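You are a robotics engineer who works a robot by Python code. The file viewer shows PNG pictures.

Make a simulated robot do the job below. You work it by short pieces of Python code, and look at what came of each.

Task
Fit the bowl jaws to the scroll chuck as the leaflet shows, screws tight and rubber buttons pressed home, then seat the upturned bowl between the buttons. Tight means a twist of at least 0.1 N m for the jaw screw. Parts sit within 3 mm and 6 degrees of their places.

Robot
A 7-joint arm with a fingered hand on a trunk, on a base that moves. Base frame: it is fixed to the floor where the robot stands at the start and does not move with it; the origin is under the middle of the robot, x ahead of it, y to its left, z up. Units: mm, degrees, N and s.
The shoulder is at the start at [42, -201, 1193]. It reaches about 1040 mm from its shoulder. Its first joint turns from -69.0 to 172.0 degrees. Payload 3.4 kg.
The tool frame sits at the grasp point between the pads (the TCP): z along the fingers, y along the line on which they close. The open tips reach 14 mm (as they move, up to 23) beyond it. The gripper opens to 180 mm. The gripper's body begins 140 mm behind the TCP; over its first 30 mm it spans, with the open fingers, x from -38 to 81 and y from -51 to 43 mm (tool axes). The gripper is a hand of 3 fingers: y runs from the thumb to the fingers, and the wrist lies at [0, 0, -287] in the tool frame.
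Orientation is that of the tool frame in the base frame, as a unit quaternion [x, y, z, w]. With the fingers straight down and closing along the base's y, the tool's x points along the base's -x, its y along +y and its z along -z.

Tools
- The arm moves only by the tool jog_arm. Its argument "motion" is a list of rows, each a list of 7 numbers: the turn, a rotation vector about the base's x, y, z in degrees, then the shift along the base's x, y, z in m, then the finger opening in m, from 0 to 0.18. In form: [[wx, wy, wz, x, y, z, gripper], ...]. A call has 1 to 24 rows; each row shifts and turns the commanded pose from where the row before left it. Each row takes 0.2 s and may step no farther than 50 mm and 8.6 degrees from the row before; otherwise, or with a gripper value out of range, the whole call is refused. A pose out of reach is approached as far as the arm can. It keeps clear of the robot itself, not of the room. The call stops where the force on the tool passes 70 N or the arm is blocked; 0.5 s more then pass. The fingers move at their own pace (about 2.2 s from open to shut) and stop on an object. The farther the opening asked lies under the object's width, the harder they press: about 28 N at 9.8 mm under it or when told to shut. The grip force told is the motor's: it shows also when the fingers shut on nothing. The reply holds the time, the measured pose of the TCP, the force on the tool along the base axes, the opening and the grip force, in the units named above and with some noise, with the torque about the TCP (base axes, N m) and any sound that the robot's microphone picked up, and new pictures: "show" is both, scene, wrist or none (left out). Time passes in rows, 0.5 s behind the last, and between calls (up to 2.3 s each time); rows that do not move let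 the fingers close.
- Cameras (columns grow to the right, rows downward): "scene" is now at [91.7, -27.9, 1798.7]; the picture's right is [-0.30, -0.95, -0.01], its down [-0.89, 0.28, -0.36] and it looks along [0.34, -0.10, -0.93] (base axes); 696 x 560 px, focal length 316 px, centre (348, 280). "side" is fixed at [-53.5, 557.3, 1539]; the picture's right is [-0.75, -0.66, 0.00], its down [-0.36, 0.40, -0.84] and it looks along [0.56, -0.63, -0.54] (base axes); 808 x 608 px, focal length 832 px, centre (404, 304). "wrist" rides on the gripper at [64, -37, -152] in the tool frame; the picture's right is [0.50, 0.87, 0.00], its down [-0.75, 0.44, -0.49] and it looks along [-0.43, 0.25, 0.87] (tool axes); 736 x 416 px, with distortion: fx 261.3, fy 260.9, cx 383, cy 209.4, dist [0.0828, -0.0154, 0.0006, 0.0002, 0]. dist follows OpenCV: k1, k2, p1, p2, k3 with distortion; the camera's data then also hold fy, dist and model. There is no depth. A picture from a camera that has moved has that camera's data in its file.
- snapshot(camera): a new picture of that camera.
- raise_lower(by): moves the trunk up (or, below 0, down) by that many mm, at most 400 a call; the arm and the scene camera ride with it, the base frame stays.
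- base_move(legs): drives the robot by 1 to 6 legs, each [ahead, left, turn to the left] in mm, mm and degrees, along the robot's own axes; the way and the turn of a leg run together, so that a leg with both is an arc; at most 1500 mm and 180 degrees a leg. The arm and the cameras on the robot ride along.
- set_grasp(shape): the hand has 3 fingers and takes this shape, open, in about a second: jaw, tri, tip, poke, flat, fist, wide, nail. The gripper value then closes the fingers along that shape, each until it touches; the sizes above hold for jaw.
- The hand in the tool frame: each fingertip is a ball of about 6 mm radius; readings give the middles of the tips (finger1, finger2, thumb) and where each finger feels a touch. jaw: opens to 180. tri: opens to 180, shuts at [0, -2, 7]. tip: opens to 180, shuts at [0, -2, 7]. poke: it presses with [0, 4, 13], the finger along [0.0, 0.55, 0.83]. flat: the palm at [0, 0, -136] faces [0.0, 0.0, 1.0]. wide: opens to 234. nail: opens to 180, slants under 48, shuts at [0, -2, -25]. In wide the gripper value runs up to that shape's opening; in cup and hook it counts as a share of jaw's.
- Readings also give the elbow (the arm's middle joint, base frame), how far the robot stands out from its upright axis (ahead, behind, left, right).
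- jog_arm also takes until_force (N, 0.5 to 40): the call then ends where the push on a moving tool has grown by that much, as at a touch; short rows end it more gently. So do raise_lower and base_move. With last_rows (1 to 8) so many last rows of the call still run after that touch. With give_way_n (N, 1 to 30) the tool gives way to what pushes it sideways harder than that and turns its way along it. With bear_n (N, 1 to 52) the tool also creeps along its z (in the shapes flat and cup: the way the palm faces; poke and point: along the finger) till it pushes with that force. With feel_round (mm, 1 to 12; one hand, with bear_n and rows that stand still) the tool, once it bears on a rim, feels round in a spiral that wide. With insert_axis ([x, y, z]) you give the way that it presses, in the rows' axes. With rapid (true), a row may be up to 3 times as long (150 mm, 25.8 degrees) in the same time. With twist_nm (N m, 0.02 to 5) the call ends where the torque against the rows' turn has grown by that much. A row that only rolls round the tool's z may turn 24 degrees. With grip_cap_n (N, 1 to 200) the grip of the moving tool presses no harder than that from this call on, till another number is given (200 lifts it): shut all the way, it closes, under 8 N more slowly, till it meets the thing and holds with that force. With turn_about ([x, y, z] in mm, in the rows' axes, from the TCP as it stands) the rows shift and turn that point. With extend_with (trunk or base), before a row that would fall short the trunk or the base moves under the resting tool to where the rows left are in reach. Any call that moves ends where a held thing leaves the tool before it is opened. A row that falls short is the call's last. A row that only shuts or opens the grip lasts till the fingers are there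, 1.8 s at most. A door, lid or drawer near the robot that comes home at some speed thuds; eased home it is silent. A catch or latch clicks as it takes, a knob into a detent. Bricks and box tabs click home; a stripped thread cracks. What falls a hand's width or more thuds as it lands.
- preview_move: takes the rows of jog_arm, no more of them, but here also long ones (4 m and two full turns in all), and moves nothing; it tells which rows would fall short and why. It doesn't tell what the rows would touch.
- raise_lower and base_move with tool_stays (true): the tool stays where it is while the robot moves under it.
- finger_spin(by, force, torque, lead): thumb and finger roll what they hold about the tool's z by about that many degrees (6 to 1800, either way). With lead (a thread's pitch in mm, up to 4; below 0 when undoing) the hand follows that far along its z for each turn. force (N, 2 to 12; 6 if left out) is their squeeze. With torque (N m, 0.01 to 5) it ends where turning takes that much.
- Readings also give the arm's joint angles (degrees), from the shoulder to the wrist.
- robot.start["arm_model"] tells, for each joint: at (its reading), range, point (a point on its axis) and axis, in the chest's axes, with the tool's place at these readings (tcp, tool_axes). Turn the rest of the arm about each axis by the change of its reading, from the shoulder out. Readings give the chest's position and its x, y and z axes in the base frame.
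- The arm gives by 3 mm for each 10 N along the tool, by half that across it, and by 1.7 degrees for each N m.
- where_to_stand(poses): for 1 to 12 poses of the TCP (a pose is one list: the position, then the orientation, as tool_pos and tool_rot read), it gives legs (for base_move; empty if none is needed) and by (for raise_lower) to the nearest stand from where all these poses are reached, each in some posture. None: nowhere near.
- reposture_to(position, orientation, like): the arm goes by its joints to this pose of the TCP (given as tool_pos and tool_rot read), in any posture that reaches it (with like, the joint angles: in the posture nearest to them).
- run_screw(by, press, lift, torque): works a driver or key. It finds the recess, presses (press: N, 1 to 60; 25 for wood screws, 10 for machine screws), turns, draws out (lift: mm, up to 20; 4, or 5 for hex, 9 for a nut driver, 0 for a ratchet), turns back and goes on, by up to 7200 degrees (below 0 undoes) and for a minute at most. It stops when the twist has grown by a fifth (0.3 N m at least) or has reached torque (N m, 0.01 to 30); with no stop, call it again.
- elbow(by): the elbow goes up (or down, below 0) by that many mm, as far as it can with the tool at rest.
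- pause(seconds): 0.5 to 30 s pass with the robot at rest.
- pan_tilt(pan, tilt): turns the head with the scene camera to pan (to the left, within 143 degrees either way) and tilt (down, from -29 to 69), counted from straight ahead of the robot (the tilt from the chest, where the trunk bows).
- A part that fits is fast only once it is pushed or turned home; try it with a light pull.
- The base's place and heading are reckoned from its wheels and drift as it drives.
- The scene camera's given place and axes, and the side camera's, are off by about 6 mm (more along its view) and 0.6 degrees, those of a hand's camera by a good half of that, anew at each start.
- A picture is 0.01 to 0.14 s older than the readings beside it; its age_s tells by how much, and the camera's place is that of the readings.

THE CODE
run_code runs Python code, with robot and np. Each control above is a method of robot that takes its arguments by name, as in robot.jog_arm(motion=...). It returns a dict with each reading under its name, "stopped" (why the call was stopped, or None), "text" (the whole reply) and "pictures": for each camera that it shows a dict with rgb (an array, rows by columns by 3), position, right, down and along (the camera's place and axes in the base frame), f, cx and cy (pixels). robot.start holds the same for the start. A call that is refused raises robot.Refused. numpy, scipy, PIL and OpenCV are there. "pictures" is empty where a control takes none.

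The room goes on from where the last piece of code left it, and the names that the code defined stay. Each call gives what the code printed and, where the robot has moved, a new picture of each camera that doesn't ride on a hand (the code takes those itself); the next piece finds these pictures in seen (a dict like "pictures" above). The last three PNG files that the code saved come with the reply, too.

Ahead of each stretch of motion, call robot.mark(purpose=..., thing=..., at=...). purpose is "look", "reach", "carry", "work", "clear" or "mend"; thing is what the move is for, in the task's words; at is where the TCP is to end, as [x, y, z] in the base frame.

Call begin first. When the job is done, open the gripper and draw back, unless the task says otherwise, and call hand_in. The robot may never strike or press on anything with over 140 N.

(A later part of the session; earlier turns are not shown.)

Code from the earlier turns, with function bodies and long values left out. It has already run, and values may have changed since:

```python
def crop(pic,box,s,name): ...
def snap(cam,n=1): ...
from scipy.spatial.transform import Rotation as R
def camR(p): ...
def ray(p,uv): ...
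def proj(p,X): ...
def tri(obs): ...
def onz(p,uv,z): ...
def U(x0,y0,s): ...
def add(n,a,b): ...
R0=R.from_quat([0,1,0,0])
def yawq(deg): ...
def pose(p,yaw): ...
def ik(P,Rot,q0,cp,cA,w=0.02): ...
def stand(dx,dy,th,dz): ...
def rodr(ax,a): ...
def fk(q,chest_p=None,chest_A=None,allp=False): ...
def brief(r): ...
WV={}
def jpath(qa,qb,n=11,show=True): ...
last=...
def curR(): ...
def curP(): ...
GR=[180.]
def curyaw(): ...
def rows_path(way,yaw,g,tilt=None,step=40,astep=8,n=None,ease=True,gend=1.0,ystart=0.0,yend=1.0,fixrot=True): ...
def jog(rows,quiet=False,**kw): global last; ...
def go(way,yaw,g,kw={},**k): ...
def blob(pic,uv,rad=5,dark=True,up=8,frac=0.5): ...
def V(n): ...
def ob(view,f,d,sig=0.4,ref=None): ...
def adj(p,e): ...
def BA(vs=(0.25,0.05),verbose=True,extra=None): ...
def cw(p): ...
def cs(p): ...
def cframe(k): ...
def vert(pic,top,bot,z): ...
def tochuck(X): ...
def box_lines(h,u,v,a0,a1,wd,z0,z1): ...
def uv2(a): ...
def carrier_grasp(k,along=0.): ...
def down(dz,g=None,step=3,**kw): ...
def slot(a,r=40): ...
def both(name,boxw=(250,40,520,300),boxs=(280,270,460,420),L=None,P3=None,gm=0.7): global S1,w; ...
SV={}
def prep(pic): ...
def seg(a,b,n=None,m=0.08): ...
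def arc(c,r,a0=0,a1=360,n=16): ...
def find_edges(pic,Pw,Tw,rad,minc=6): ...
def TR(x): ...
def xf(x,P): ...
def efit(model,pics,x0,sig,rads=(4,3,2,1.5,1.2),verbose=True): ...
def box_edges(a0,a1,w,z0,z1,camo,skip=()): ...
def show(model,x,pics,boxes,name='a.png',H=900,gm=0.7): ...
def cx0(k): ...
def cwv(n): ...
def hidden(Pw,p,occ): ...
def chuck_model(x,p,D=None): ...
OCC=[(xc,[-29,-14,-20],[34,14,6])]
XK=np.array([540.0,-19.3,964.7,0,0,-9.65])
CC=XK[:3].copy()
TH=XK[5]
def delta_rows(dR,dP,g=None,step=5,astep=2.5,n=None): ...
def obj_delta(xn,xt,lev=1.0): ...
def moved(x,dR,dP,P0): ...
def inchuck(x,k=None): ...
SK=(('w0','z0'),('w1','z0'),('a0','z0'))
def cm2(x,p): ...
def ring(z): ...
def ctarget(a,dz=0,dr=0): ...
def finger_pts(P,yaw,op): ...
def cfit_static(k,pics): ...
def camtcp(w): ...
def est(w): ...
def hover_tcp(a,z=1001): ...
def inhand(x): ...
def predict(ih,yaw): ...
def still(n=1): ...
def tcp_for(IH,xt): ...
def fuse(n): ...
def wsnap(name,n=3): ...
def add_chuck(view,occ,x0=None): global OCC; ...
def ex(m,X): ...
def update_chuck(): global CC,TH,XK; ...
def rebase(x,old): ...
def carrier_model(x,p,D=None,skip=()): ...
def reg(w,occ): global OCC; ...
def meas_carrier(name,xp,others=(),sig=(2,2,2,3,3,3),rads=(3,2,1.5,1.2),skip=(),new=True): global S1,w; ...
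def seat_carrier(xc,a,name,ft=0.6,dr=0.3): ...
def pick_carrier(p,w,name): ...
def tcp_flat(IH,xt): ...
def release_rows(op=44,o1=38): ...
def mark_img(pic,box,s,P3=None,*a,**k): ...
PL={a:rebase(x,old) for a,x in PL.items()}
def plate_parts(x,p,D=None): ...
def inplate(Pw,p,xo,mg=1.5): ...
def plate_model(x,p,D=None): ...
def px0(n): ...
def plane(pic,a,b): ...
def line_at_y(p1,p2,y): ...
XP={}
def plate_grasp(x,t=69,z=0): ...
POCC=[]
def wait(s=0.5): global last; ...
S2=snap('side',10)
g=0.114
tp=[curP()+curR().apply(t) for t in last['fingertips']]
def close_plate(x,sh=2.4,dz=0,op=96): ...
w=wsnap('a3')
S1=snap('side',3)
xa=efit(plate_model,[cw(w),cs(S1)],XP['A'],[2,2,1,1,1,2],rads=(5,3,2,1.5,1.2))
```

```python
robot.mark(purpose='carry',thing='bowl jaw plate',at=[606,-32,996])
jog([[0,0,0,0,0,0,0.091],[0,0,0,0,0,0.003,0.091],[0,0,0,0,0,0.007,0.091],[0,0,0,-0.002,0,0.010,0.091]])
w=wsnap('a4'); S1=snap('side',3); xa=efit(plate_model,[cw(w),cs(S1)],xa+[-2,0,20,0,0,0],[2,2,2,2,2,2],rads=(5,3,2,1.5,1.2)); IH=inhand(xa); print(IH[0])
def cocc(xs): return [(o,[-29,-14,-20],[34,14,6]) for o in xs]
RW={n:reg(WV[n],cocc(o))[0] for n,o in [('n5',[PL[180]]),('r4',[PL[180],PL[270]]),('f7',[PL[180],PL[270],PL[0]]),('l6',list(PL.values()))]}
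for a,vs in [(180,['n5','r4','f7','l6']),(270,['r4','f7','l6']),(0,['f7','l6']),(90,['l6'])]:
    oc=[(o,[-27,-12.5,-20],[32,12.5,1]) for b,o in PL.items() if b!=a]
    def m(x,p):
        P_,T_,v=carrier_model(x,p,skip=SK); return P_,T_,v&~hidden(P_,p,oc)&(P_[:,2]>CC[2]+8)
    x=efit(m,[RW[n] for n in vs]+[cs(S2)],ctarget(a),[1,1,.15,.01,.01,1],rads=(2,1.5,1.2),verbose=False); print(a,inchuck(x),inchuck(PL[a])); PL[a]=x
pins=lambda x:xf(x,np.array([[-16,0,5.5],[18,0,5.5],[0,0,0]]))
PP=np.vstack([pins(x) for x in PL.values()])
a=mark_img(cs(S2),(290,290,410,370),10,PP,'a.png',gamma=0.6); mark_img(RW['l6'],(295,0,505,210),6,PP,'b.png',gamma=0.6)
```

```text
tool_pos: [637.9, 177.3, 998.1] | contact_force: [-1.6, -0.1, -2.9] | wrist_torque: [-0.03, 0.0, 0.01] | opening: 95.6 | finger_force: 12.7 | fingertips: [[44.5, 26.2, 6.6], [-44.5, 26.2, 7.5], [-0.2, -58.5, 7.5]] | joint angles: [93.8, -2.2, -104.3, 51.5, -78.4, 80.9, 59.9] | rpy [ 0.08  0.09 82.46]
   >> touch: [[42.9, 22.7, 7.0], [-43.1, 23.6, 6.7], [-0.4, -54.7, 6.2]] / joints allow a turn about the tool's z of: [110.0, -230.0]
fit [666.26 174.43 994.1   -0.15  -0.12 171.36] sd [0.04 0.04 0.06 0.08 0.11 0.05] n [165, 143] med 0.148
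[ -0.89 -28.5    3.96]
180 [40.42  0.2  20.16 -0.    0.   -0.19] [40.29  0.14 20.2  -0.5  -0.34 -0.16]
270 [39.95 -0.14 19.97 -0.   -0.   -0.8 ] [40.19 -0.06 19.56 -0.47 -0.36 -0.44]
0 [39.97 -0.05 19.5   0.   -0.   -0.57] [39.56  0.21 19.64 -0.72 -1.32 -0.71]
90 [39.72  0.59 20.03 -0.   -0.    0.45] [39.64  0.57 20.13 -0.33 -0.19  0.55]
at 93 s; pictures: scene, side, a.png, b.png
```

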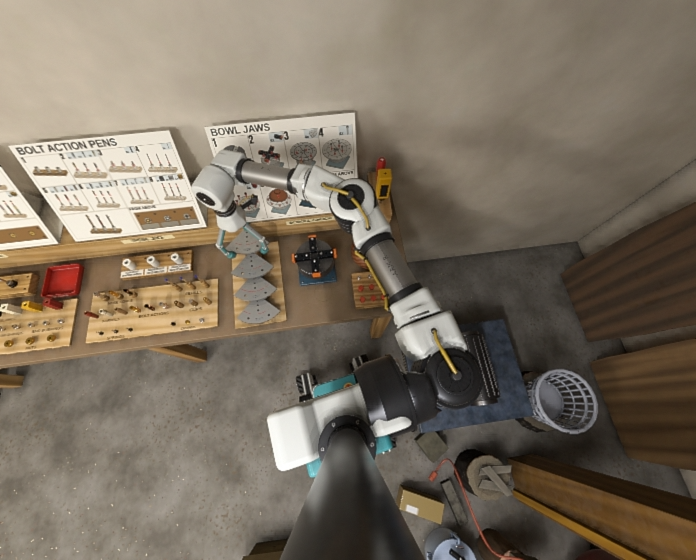

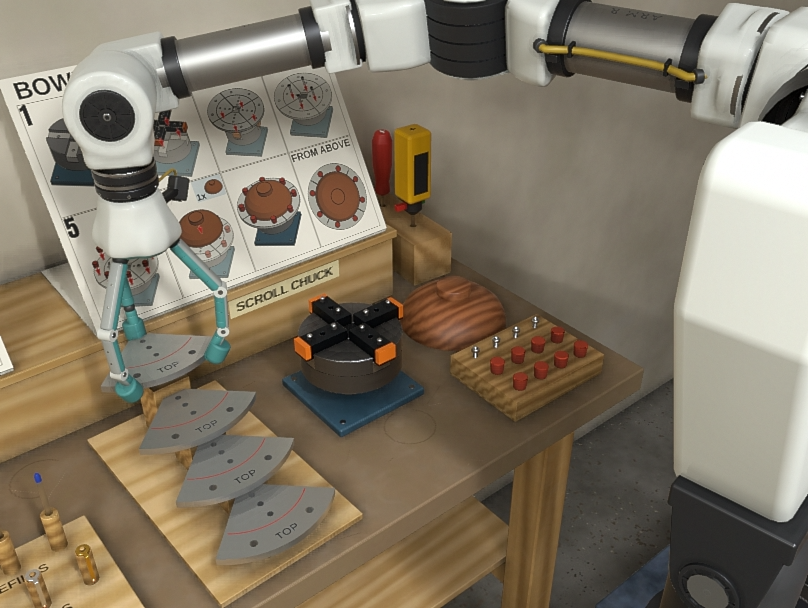

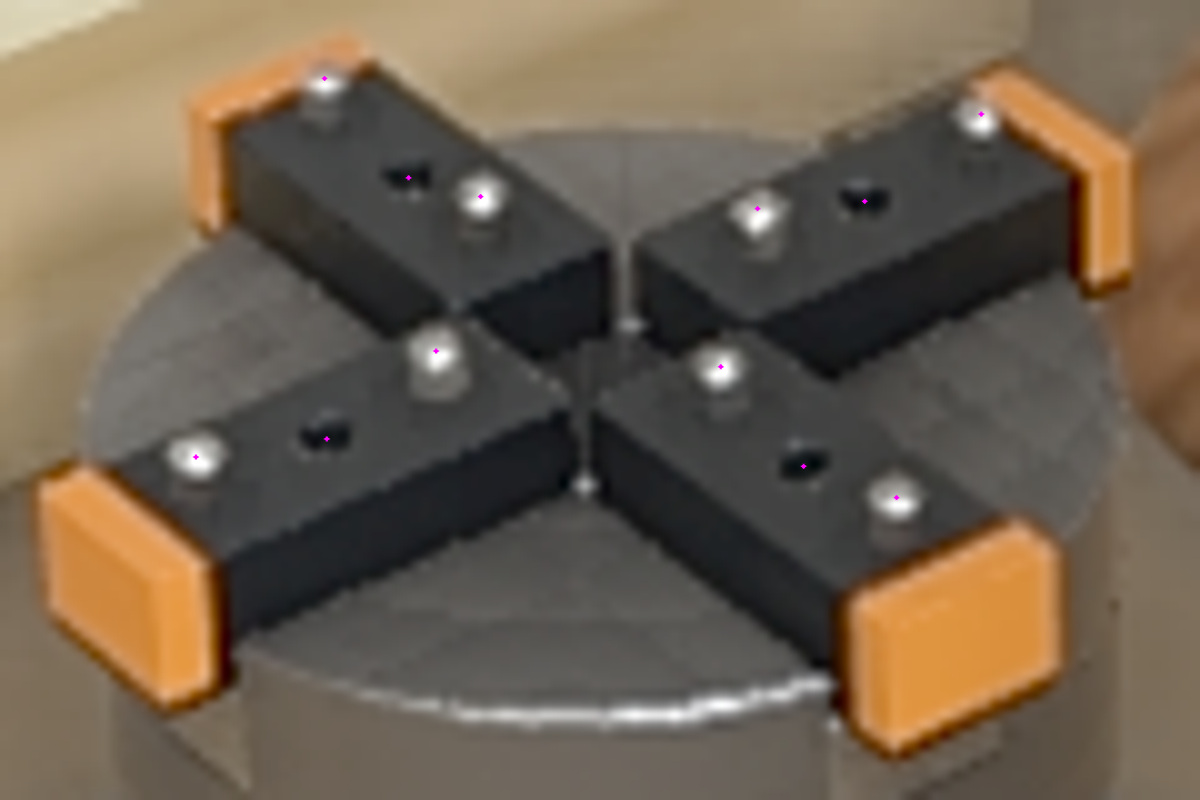

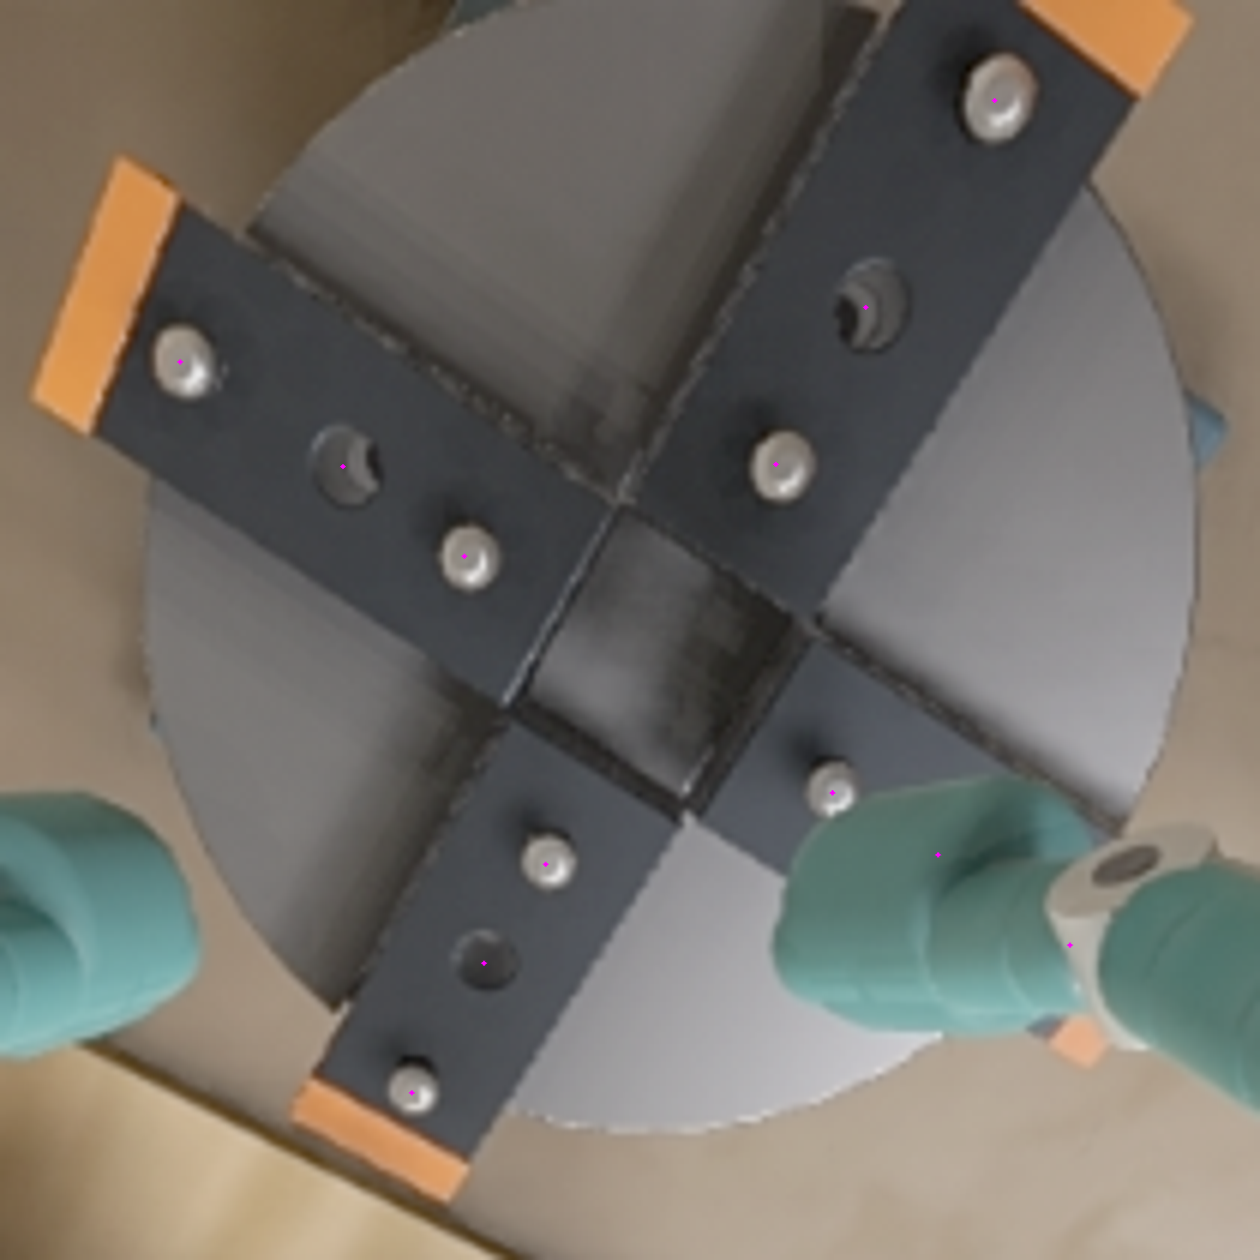

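```python
PLT={}  # placed plates
PT=8.0; CZ=CC[2]+19.9
def ptarget(a,dz=0):
    x=PL[a].copy(); x[2]=CZ+PT+dz; x[3]=x[4]=0; return x
def static_model(held):
    def m(x,p):
        global OCC,POCC
        d=x[:3]; Ps=[];Ts=[];Vs=[]
        plates=list(PLT.values())+([held] if held is not None else [])
        OCC=cocc(PL.values()); POCC=[]
        items=[(chuck_model(XK,p),plates)]
        for a,c in PL.items():
            P_,T_,v=carrier_model(c,p,skip=SK); v=v&~hidden(P_,p,[(o,[-27,-12.5,-20],[32,12.5,1]) for b,o in PL.items() if b!=a])&(P_[:,2]>CZ-1)
            items.append(((P_,T_,v),plates))
        for a,c in PLT.items():
            P_,T_,v=plate_model(c,p); items.append(((P_,T_,v&(P_[:,2]>c[2]-1)),[held] if held is not None else []))
        for (P_,T_,v),oc in items:
            for o in oc: v=v&~inplate(P_,p,o,2.5)
            Ps.append(P_);Ts.append(T_);Vs.append(v)
        return np.vstack(Ps),np.vstack(Ts),np.concatenate(Vs)
    return m
def reg2(w,held,sig=(.7,.7,.4,.05,.05,.1),rads=(3,2,1.5,1.2)):
    pw=cw(w); P_,T_,v=static_model(held)(np.zeros(6),pw); c0=np.array(pw['position'])
    m=lambda x,p:(R.from_rotvec(x[3:],degrees=True).apply(P_-c0)+c0+x[:3],T_,v)
    k=efit(m,[pw],np.zeros(6),sig,rads=rads,verbose=False)
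    q=dict(pw); q['position']=c0-k[:3]; M=camR(pw)@R.from_rotvec(k[3:],degrees=True).as_matrix(); q['right'],q['down'],q['along']=M
    return q,-k,(P_,T_,v)
def rel(x,a):
    t=ptarget(a); d=R.from_euler('z',-t[5],degrees=True).apply(x[:3]-t[:3]); return np.r_[d,x[3],x[4],(x[5]-t[5]+180)%360-180]
def meas_plate(name,xp,a,sig=(2,2,2,2,2,2),rads=(4,3,2,1.5,1.2),new=True):
    global w,S1,POCC,PW
    if new: w=wsnap(name,4); S1=snap('side',5); SV[name]=S1
    ps=cs(S1); PW,sh,SM=reg2(w,xp); POCC=[]
    def m(x,p):
        P_,T_,v=plate_model(x,p); return P_,T_,v&(TR(x).inv().apply(P_-x[:3])[:,2]>-1)
    x=efit(m,[PW,ps],xp,sig,rads=rads,verbose=False)
    xw=efit(m,[PW],x,[2,2,.15,.1,.1,2],rads=(1.5,1.2),verbose=False); xs=efit(m,[ps],x,[2,2,.1,.1,.1,2],rads=(1.5,1.2),verbose=False)
    def mm(x_,p):
        A=m(x_,p)
        return tuple(np.concatenate([A[i],SM[i]]) for i in range(3)) if p is PW else A
    show(mm,x,[PW,ps],[10,25],H=720)
    print('view shift',sh,'\nplate (r,t,z,roll,pitch,yaw)',rel(x,a),'wrist',rel(xw,a)[[0,1,5]],'side',rel(xs,a)[[0,1,5]]); return x
def tcp_plate(IH,xt):
    Rt=TR(xt)*IH[1].inv(); y=(Rt*R0.inv()).as_euler('xyz',degrees=True)[2]; return xt[:3]-yawq(y).apply(IH[0]),y
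tp_,ty=tcp_plate(IH,ptarget(0,10.5)); ty%=360; print(tp_,ty)
jog(rows_path([[620,168,1018],[595,90,1024],[600,-15,1022],[tp_[0],tp_[1],1016],tp_],ty,91,step=25,astep=8.4,ystart=0.08,yend=0.92)+still(2))
xa=meas_plate('a5',predict(IH,-10),0)
```

```text
[ 608.86  -30.99 1007.66] 260.69599692927386
tool_pos: [609.7, -30.2, 1006.1] | contact_force: [-0.1, -0.1, -1.2] | wrist_torque: [0.02, -0.02, 0.02] | opening: 96.1 | finger_force: 14.3 | fingertips: [[43.7, 24.2, 7.3], [-45.1, 23.6, 7.1], [-0.1, -60.1, 6.4]] | joint angles: [94.4, 29.0, -100.2, 81.4, -85.4, 82.3, -118.6] | rpy [ -0.25   0.06 -99.57]
   >> mean force: [-0.45, 0.5, -1.94] / touch: [[43.7, 19.3, 6.1], [-43.6, 20.9, 7.1], [-0.2, -57.1, 8.2]] / joints allow a turn about the tool's z of: [290.0, -50.0]
view shift [ 0.1  -2.26  0.6   0.38 -0.01 -0.11] 
plate (r,t,z,roll,pitch,yaw) [-0.9  -0.36 10.64  0.04  0.56 -0.43] wrist [-0.93 -0.35 -0.44] side [-0.96 -0.15 -0.41]
at 100 s; pictures: scene, side, a.png
```

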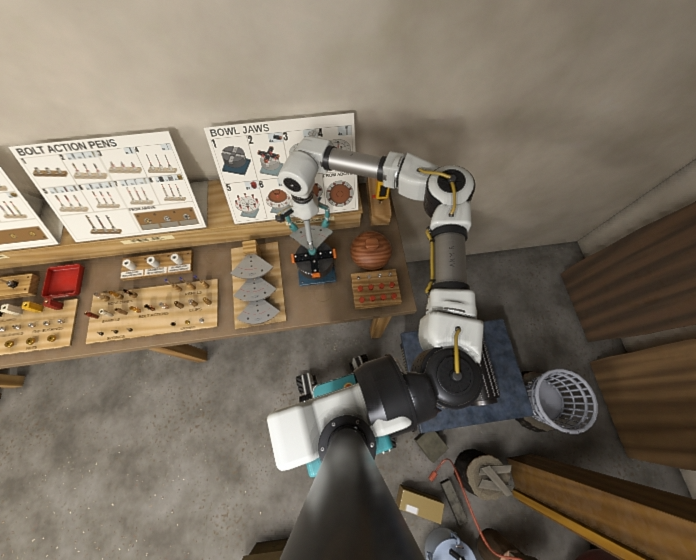

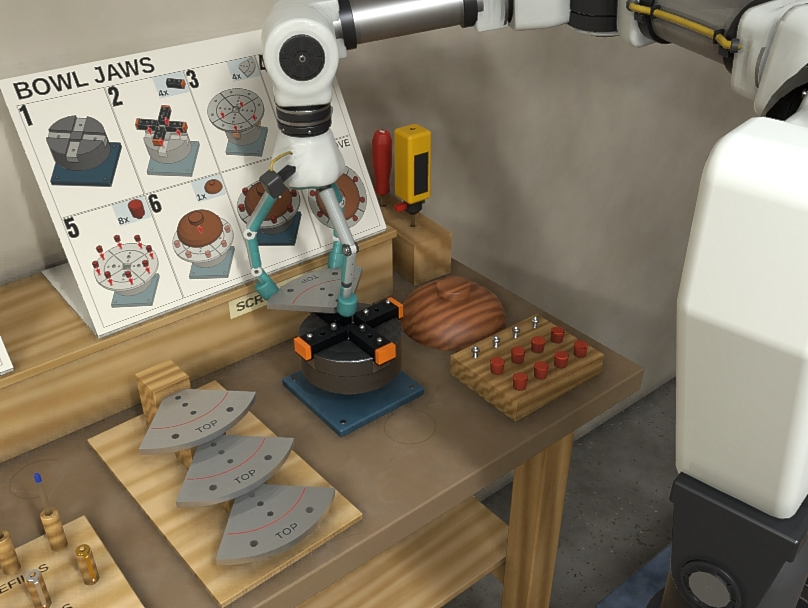

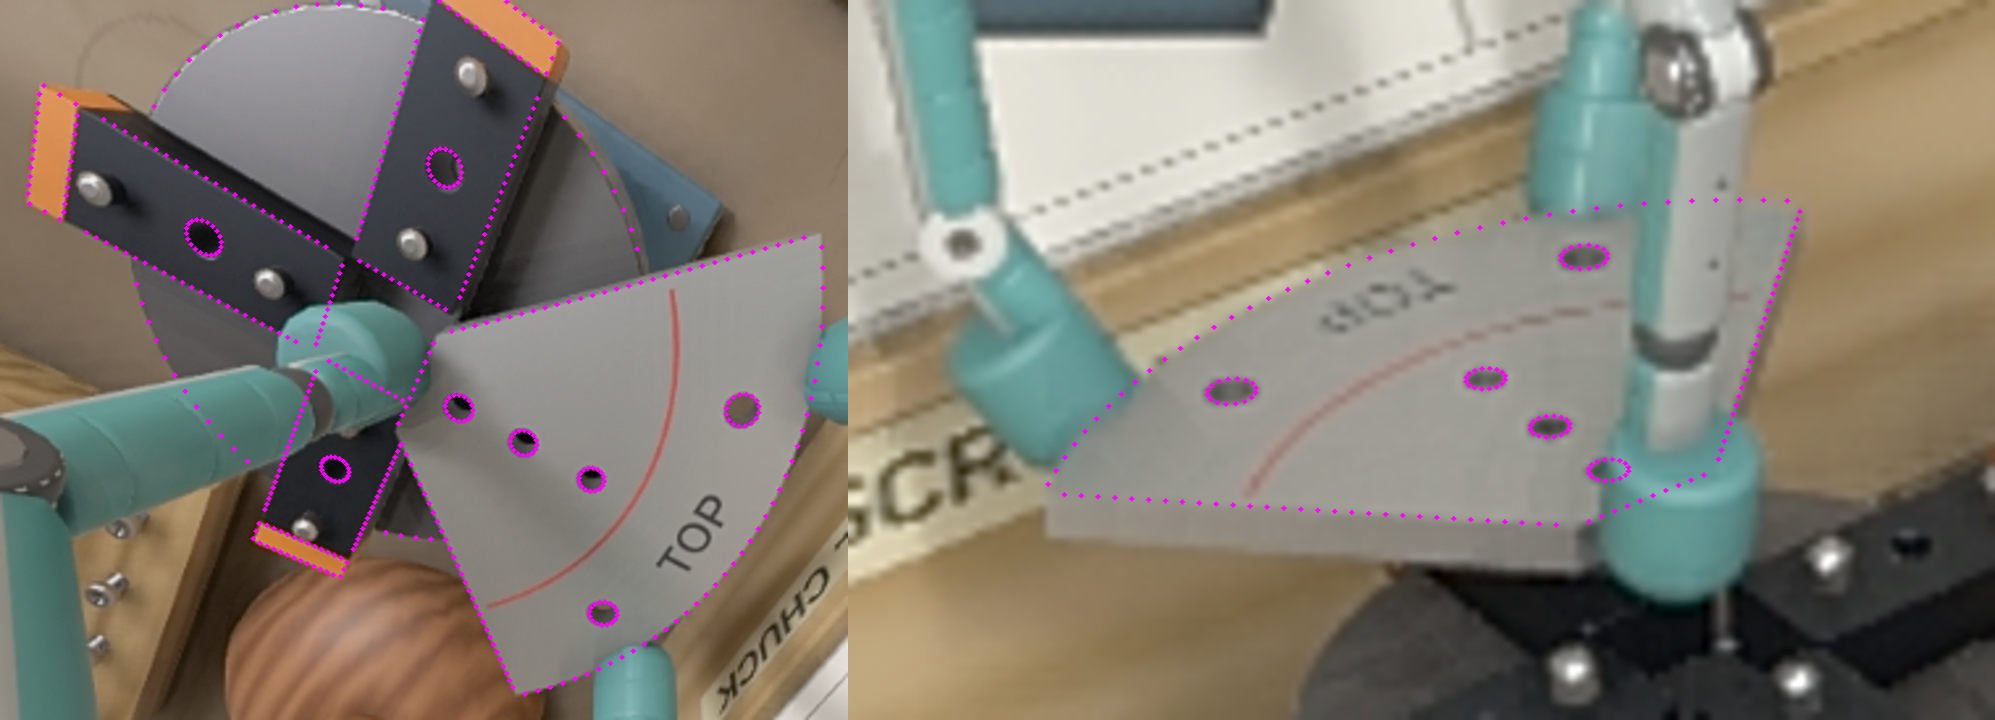

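```python
def trim_plate(x,a,dz,name,gain=0.8):
    xn=x.copy(); xn[3:5]*=0.7
    dR,dP=obj_delta(xn,ptarget(a,dz)); P0=curP(); dP[:2]*=gain
    jog(delta_rows(dR,dP,step=2.5)+still(1))
    return meas_plate(name,moved(x,dR,dP,P0),a)
def seat_plate(x,a,name,F=5,gain=0.6):
    e=rel(x,a); xn=x.copy(); xn[3:5]=0; t=ptarget(a,e[2])
    dR,dP=obj_delta(xn,t); dP*=gain; g=GR[0]/1000; n=int(np.ceil((e[2]+1.8)/1.3))
    r0=delta_rows(dR,dP,n=1) if np.linalg.norm(dP)>0.15 or abs(e[5])>0.3 else []
    jog(r0+[[0,0,0,0,0,-(e[2]+1.8)/n/1000,g]]*n,until_force=F)
    return meas_plate(name,ptarget(a,2),a,sig=(2,2,3,2,2,2),rads=(5,4,3,2,1.5,1.2))
xa=trim_plate(xa,0,7.3,'a6')
e=rel(xa,0)
if np.hypot(e[0],e[1])<0.9: xa=seat_plate(xa,0,'a7')
```

```text
tool_pos: [609.8, -31.8, 1005.3] | contact_force: [-0.5, -0.4, -1.1] | wrist_torque: [-0.01, -0.02, 0.01] | opening: 96.1 | finger_force: 14.6 | fingertips: [[43.7, 24.2, 7.3], [-45.1, 23.6, 7.1], [-0.1, -60.1, 6.4]] | joint angles: [94.3, 29.1, -100.3, 81.6, -85.9, 81.9, -118.9] | rpy [  0.24   0.1  -99.08]
   >> touch: [[42.9, 20.9, 7.5], [-43.9, 20.8, 7.1], [0.3, -57.5, 6.5]] / joints allow a turn about the tool's z of: [290.0, -50.0]
view shift [ 0.49 -1.67  0.08  0.36 -0.03  0.04] 
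plate (r,t,z,roll,pitch,yaw) [ 0.12 -0.98  8.07  0.01  0.09  0.1 ] wrist [ 0.09 -1.04  0.08] side [ 0.13 -0.74  0.2 ]
at 100 s; pictures: scene, side
```

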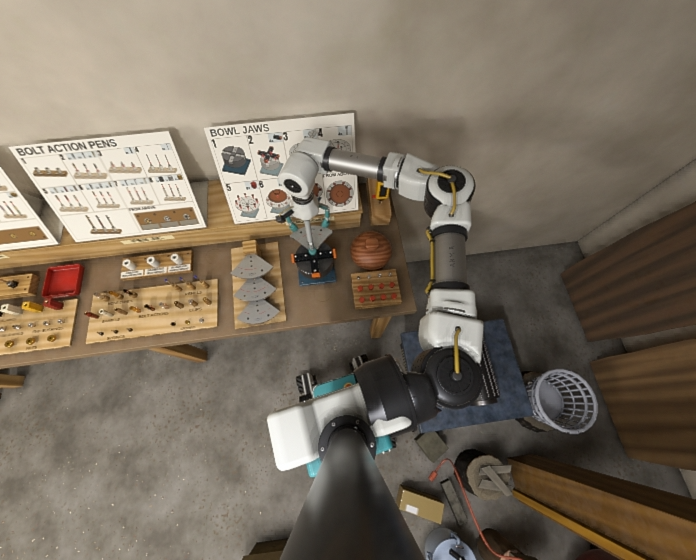

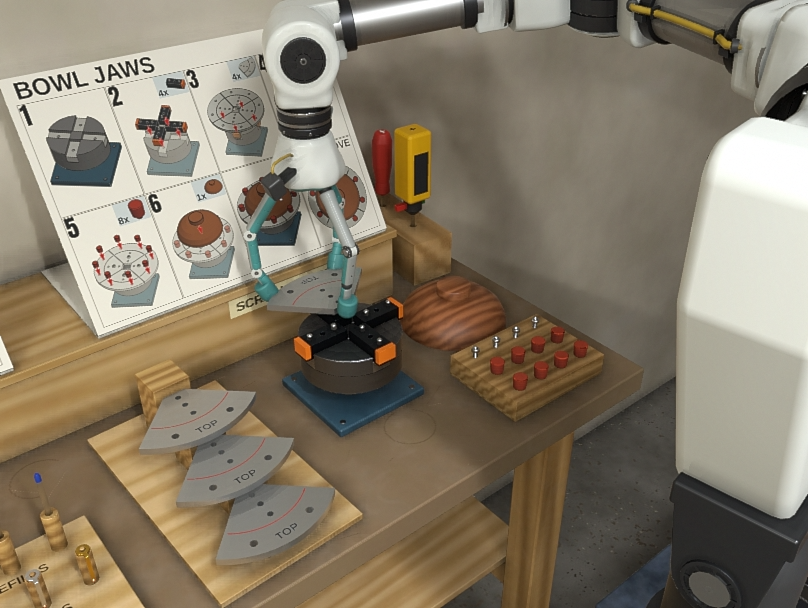

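```python
xa=seat_plate(xa,0,'a7',gain=0.7)
```

```text
stopped: stopped in row 9: the force on the tool changed by as much as was asked; the commanded pose now lies on the row's line, as far along as the tool got | tool_pos: [609.1, -30.0, 997.9] | contact_force: [2.0, -0.5, -0.1] | wrist_torque: [0.01, 0.01, 0.04] | opening: 96.1 | finger_force: 14.7 | fingertips: [[43.7, 24.2, 7.3], [-45.1, 23.6, 7.1], [-0.1, -60.1, 6.4]] | joint angles: [93.6, 28.9, -100.5, 81.6, -86.4, 81.4, -118.7] | rpy [  0.15   0.17 -99.08]
   >> touch: [[43.0, 20.4, 7.0], [-43.8, 21.3, 7.4], [0.4, -55.8, 6.7]] / joints allow a turn about the tool's z of: [290.0, -50.0] / stopped in row 9: the force on the tool changed by as much as was asked; the commanded pose now lies on the row's line, as far along as the tool got
view shift [ 0.54 -2.26  0.45  0.35  0.   -0.05] 
plate (r,t,z,roll,pitch,yaw) [-0.5  -0.28  0.2  -0.03  0.15  0.09] wrist [-0.52 -0.28  0.09] side [-0.58 -0.13  0.15]
at 103 s; pictures: scene, side
```

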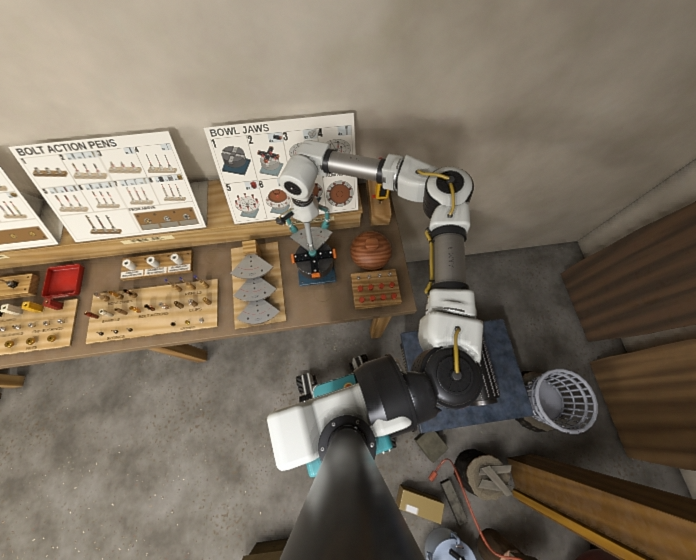

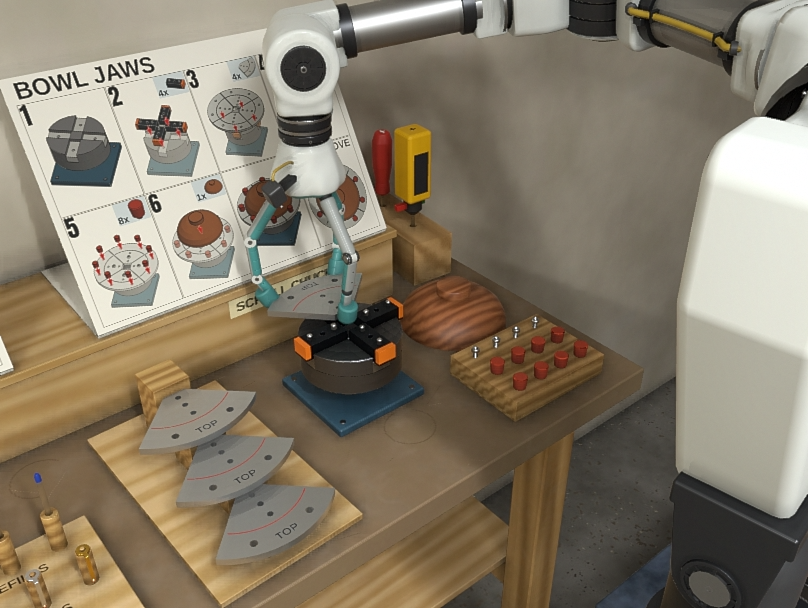

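```python
def release_plate(a,name):
    d=-1.0*uv2(TH+a)
    robot.mark(purpose='clear',thing='bowl jaw plate',at=[float(curP()[0]),float(curP()[1]),1028])
    jog([[0,0,0,0,0,0,0.118],[0,0,0,d[0]/1000,d[1]/1000,0.005,0.118],[0,0,0,0,0,0.011,0.118],[0,0,0,0,0,0.014,0.118]])
    x=meas_plate(name,ptarget(a),a,sig=(2,2,1,1,1,2)); return x
xa=release_plate(0,'a8'); PLT[0]=xa
S1s=cs(S1); pb=XP['B']
mark_img(S1s,(110,330,280,470),7,None,'b.png')
```

```text
tool_pos: [607.3, -31.0, 1027.4] | contact_force: [-0.1, 0.5, -0.1] | wrist_torque: [-0.04, -0.01, -0.01] | opening: 119.1 | finger_force: 0.1 | fingertips: [[57.2, 32.1, 7.6], [-57.4, 31.8, 6.6], [0.0, -65.5, 7.4]] | joint angles: [95.7, 29.4, -99.2, 82.3, -85.0, 83.8, -118.5] | rpy [  0.24   0.1  -99.17]
   >> joints allow a turn about the tool's z of: [290.0, -50.0]
view shift [-0.16 -0.59 -0.31  0.03 -0.05  0.14] 
plate (r,t,z,roll,pitch,yaw) [-0.96  0.18  0.41  0.15  0.06  0.43] wrist [-0.97  0.17  0.44] side [-0.94  0.21  0.39]
at 105 s; pictures: scene, side, a.png, b.png
```

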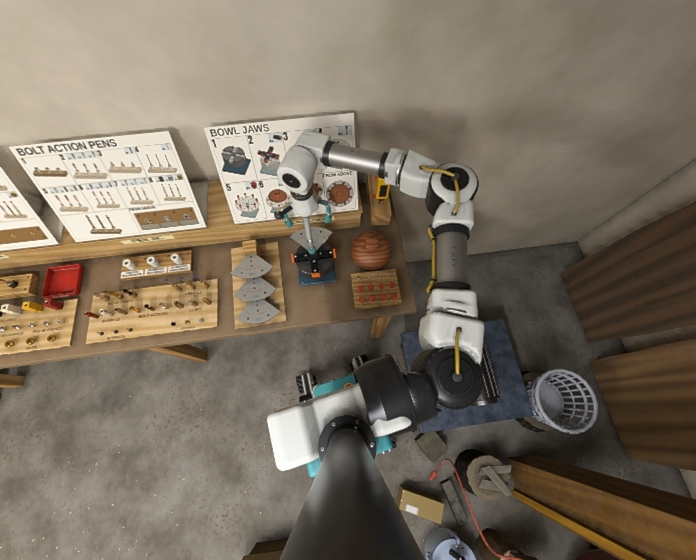

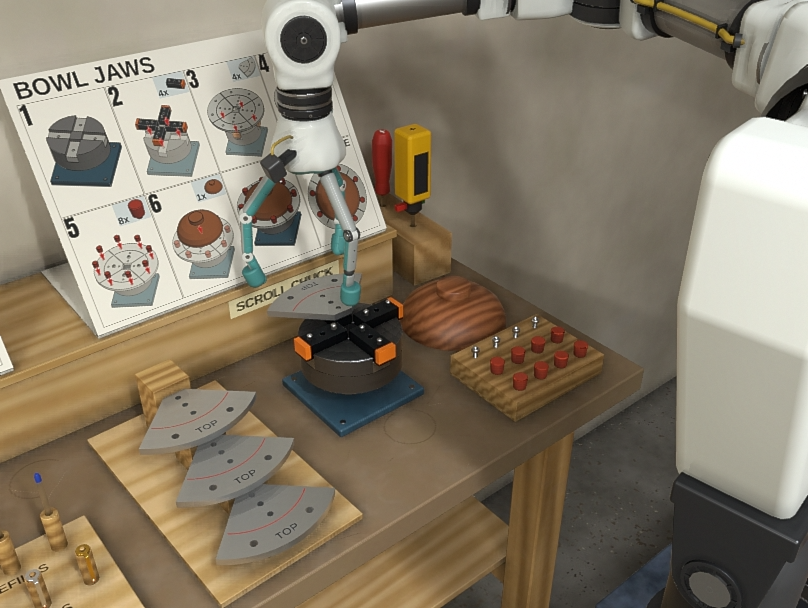

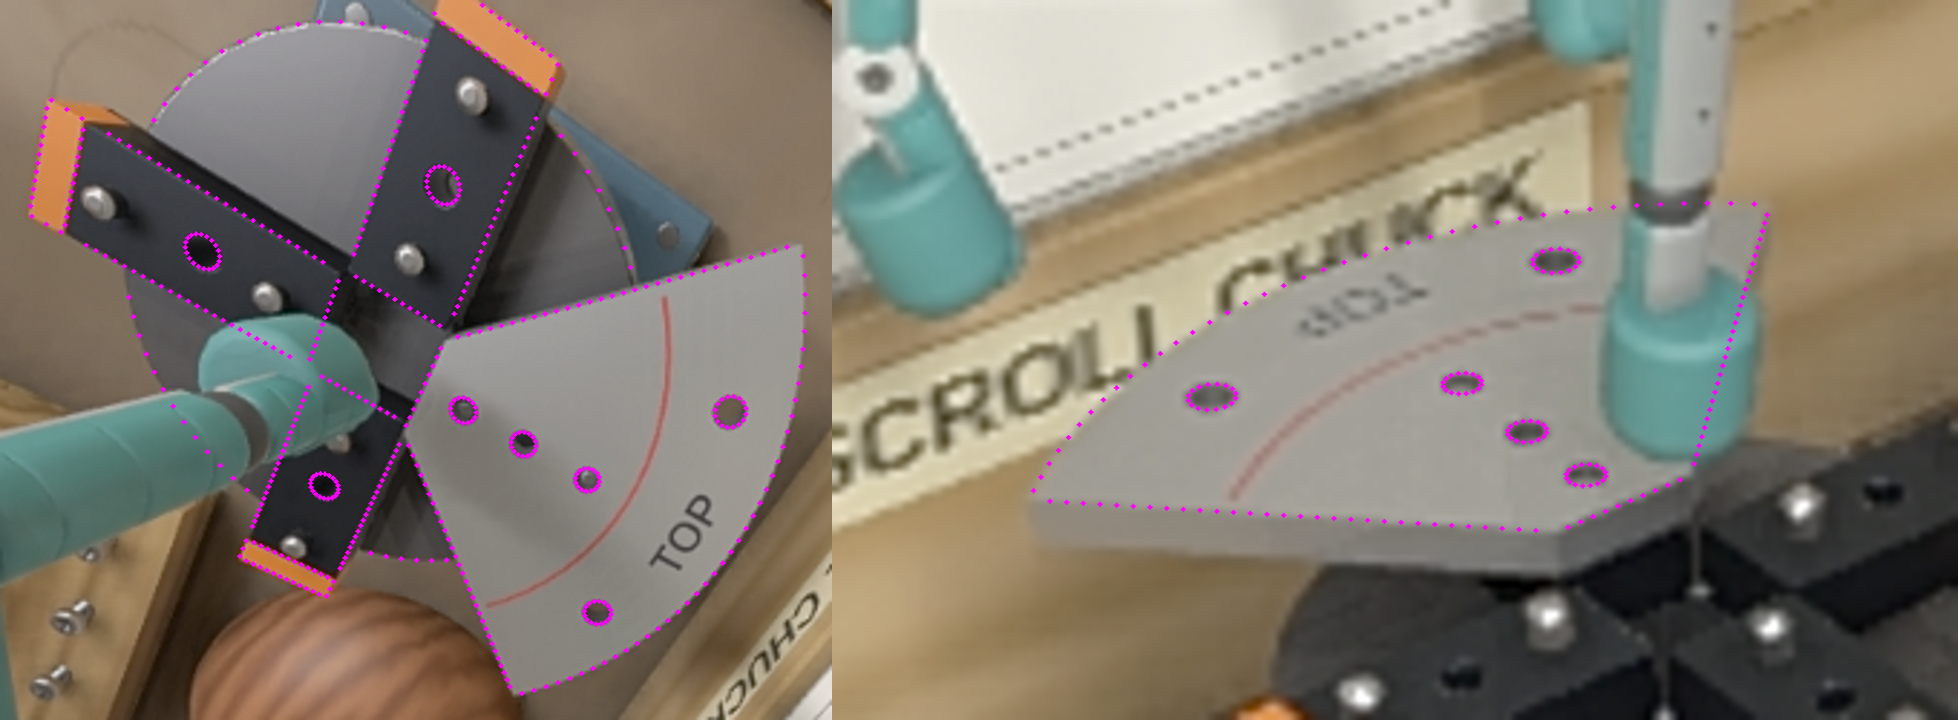

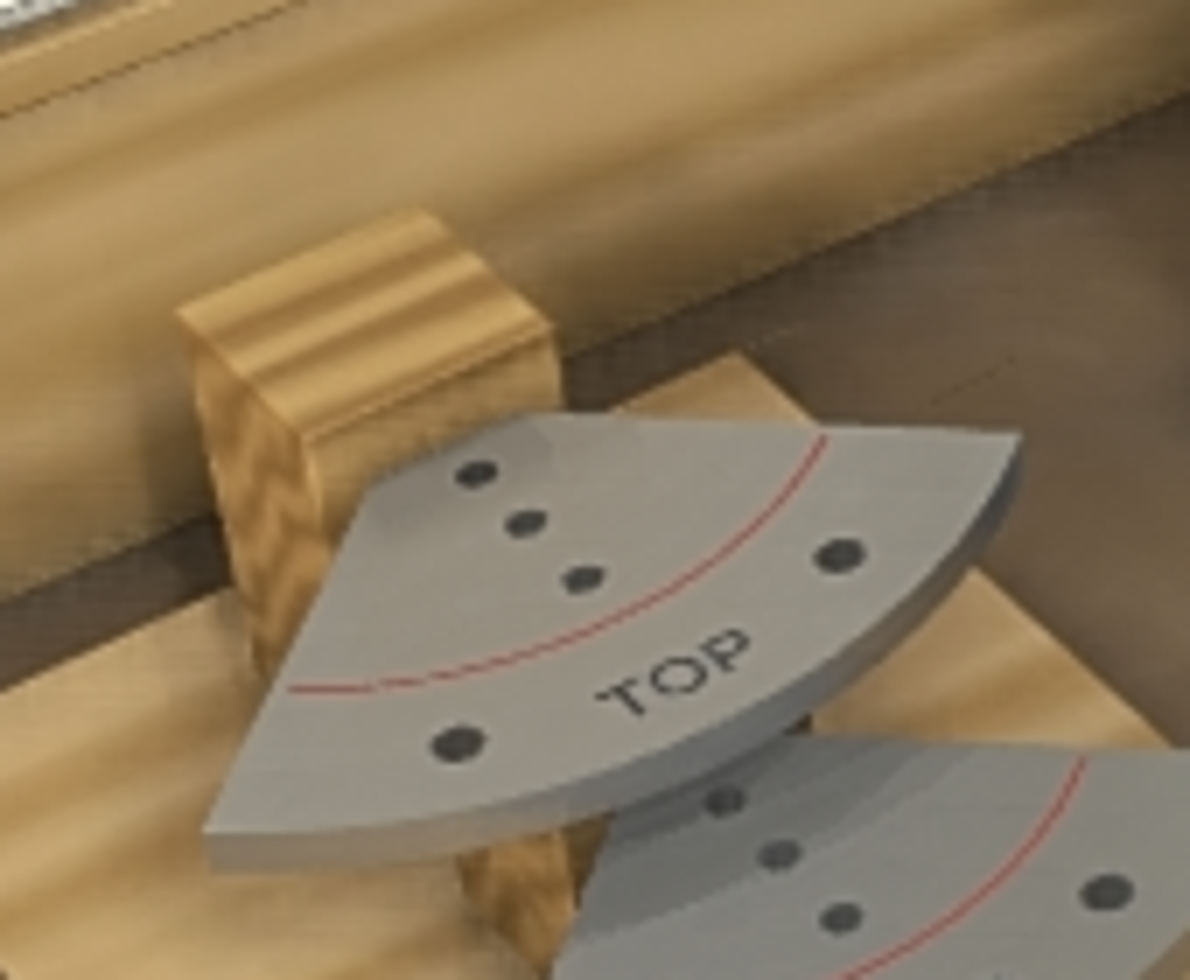

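```python
f=U(110,330,7)
def inpl(X,x): return TR(x).inv().apply(X-x[:3])+[40,0,0]
for xy in [(178,312),(425,207),(553,325),(303,437)]:
    X=onz(S1s,f(*xy),966.8); print(X,inpl(X,XP['A']),inpl(X,XP['B']))
print(inpl(XP['B'][:3],XP['A']),inchuck(PLT[0]))
```

```text
[669.22 196.08 966.8 ] [ 41.4  -22.21  -8.09] [-30.57 -22.37  11.86]
[662.72 152.98 966.8 ] [41.98 21.38 -8.03] [-30.    21.22  11.88]
[620.75 158.33 966.8 ] [84.29 21.79 -8.02] [12.31 21.64 11.87]
[626.96 201.48 966.8 ] [ 84.   -21.8   -8.09] [ 12.04 -21.95  11.86]
[111.98   0.15 -19.91] [39.01  0.14 28.31  0.15  0.06 -0.15]
at 105 s; pictures: none, as the robot has not moved
```

```python
x=XP['B']; p=x[:3]+(58.8-40)*uv2(x[5]); p[2]+=3+25; y=x[5]+90
rows=rows_path([[598,40,1032],[585,140,1022],[p[0],p[1]-6,1000],p],y,98,step=28,gend=0.7)
print(robot.preview_move(motion=rows+[[0,0,0,0,0,-0.028,0.1]])['text'])
robot.mark(purpose='reach',thing='bowl jaw plate',at=[float(p[0]),float(p[1]),958])
jog(rows+[[0,0,0,0,0,0,0.098]])
w=wsnap('b0'); POCC=[]; xb=efit(plate_model,[cw(w)],XP['B'],[1,1,.3,.05,.05,1],rads=(3,2,1.5,1.2)); print(est(w),p,'tcp in plate',inpl(est(w),xb))
tp=[curP()+curR().apply(t) for t in last['fingertips']]
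mark_img(cw(w),(150,20,600,350),3,plate_model(xb,cw(w))[0],'a.png',[(t-[0,0,25],6) for t in tp])
```

```text
every row is in reach
fingertips at the last pose, as now bent (base frame): [[620.0, 239.0, 946.0], [603.0, 126.0, 947.0], [515.0, 196.0, 947.0]]
tool_pos: [579.1, 187.8, 982.7] | contact_force: [0.1, -0.1, -0.9] | wrist_torque: [0.01, 0.05, 0.0] | opening: 97.9 | finger_force: 0.1 | fingertips: [[47.6, 27.5, 6.9], [-48.1, 28.4, 7.7], [0.0, -54.7, 6.9]] | joint angles: [90.5, 0.9, -98.8, 64.6, -86.4, 82.2, -108.4] | rpy [ -0.08  -0.09 -98.11]
   >> joints allow a turn about the tool's z of: [280.0, -60.0]
fit [596.44 184.35 954.52  -0.03  -0.01 172.31] sd [0.04 0.06 0.13 0.05 0.05 0.06] n [188] med 0.192
[579.57 187.43 982.91] [577.64 186.12 982.94] tcp in plate [57.13 -0.81 28.39]
at 108 s; pictures: scene, side, a.png
```

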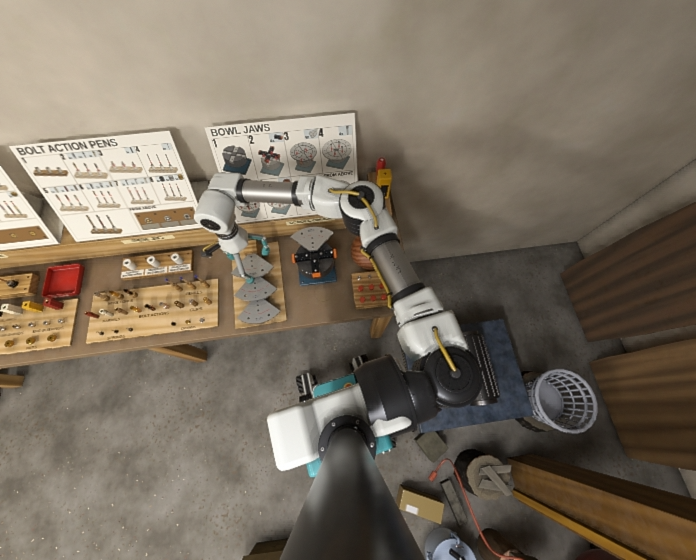

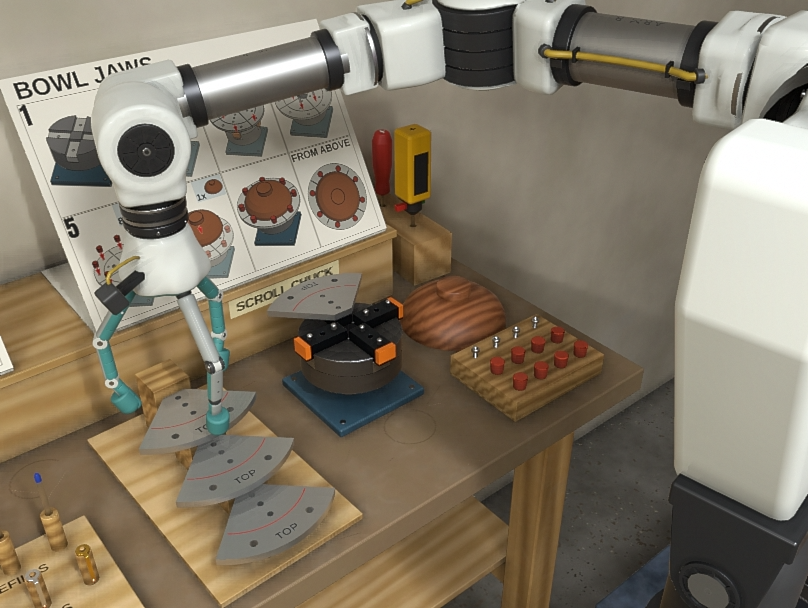

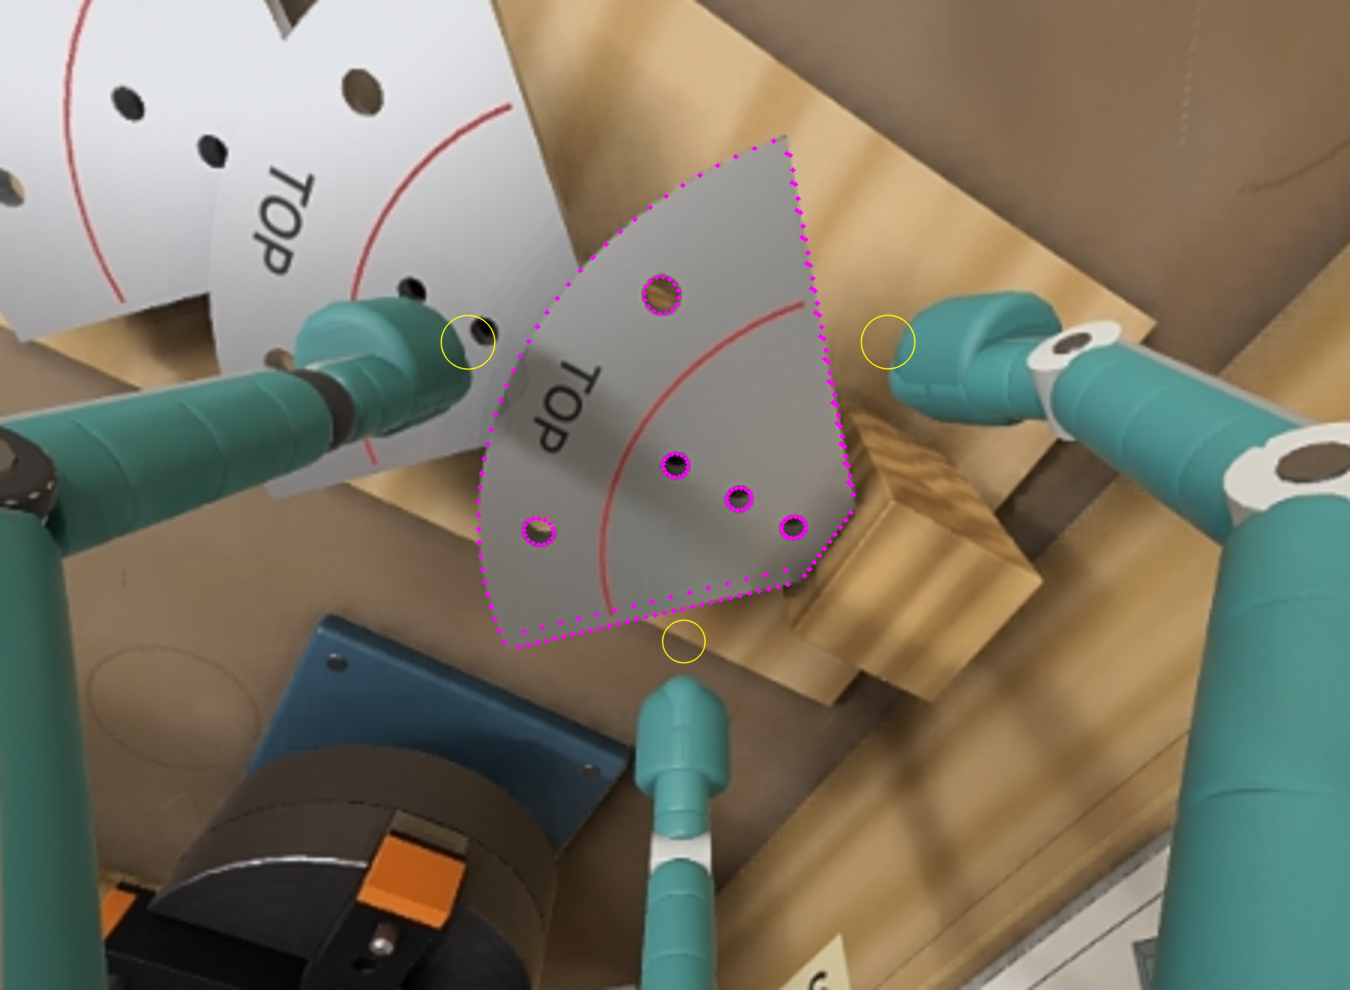

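```python
d=xf(xb,np.array([59.3-40,0,3.2]))-est(w); d[:2]*=0.5; g=0.098
r=jog([[0,0,0.15,d[0]/2000,d[1]/2000,d[2]/5000,g]]*2+[[0,0,0,0,0,d[2]/5000,g]]*3,until_force=3)
if not r['stopped']:
    jog([[0,0,0,0,0,0,0.084],[0,0,0,0,0,0,0.073],[0,0,0,0,0,0,0.073],[0,0,0,0,0,0,0.073]])
    w=wsnap('b1'); S1=snap('side',3); xb=efit(plate_model,[cw(w),cs(S1)],XP['B'],[2,2,1,1,1,2],rads=(5,3,2,1.5,1.2)); IH=inhand(xb); print(IH[0])
    show(plate_model,xb,[cw(w),cs(S1)],[25,20],H=750)
```

```text
tool_pos: [577.6, 188.4, 957.3] | contact_force: [-0.1, 0.8, -0.2] | wrist_torque: [0.04, 0.0, 0.0] | opening: 97.9 | finger_force: 0.0 | fingertips: [[47.6, 27.5, 6.9], [-48.1, 28.4, 7.7], [0.0, -54.7, 6.9]] | joint angles: [89.7, 0.5, -101.3, 64.3, -85.9, 79.5, -108.9] | rpy [ -0.08  -0.09 -97.7 ]
   >> joints allow a turn about the tool's z of: [280.0, -60.0]
tool_pos: [577.7, 188.4, 957.2] | contact_force: [0.4, 0.1, 0.3] | wrist_torque: [-0.01, -0.04, 0.0] | opening: 78.7 | finger_force: 14.9 | fingertips: [[38.3, 22.8, 6.9], [-38.3, 23.3, 7.0], [0.4, -45.9, 5.8]] | joint angles: [89.7, 0.5, -101.3, 64.4, -85.9, 79.5, -108.9] | rpy [  0.09  -0.08 -97.7 ]
   >> mean force: [0.05, 0.01, -0.1] / touch: [[36.6, 20.9, 7.0], [-36.6, 21.0, 7.8], [-0.4, -42.4, 6.2]] / joints allow a turn about the tool's z of: [280.0, -60.0]
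fit [596.19 185.39 955.09  -0.55  -0.87 172.59] sd [0.04 0.06 0.1  0.11 0.13 0.06] n [170, 170] med 0.34400000000000003
[-0.5  18.72  2.14]
at 111 s; pictures: scene, side, a.png
```

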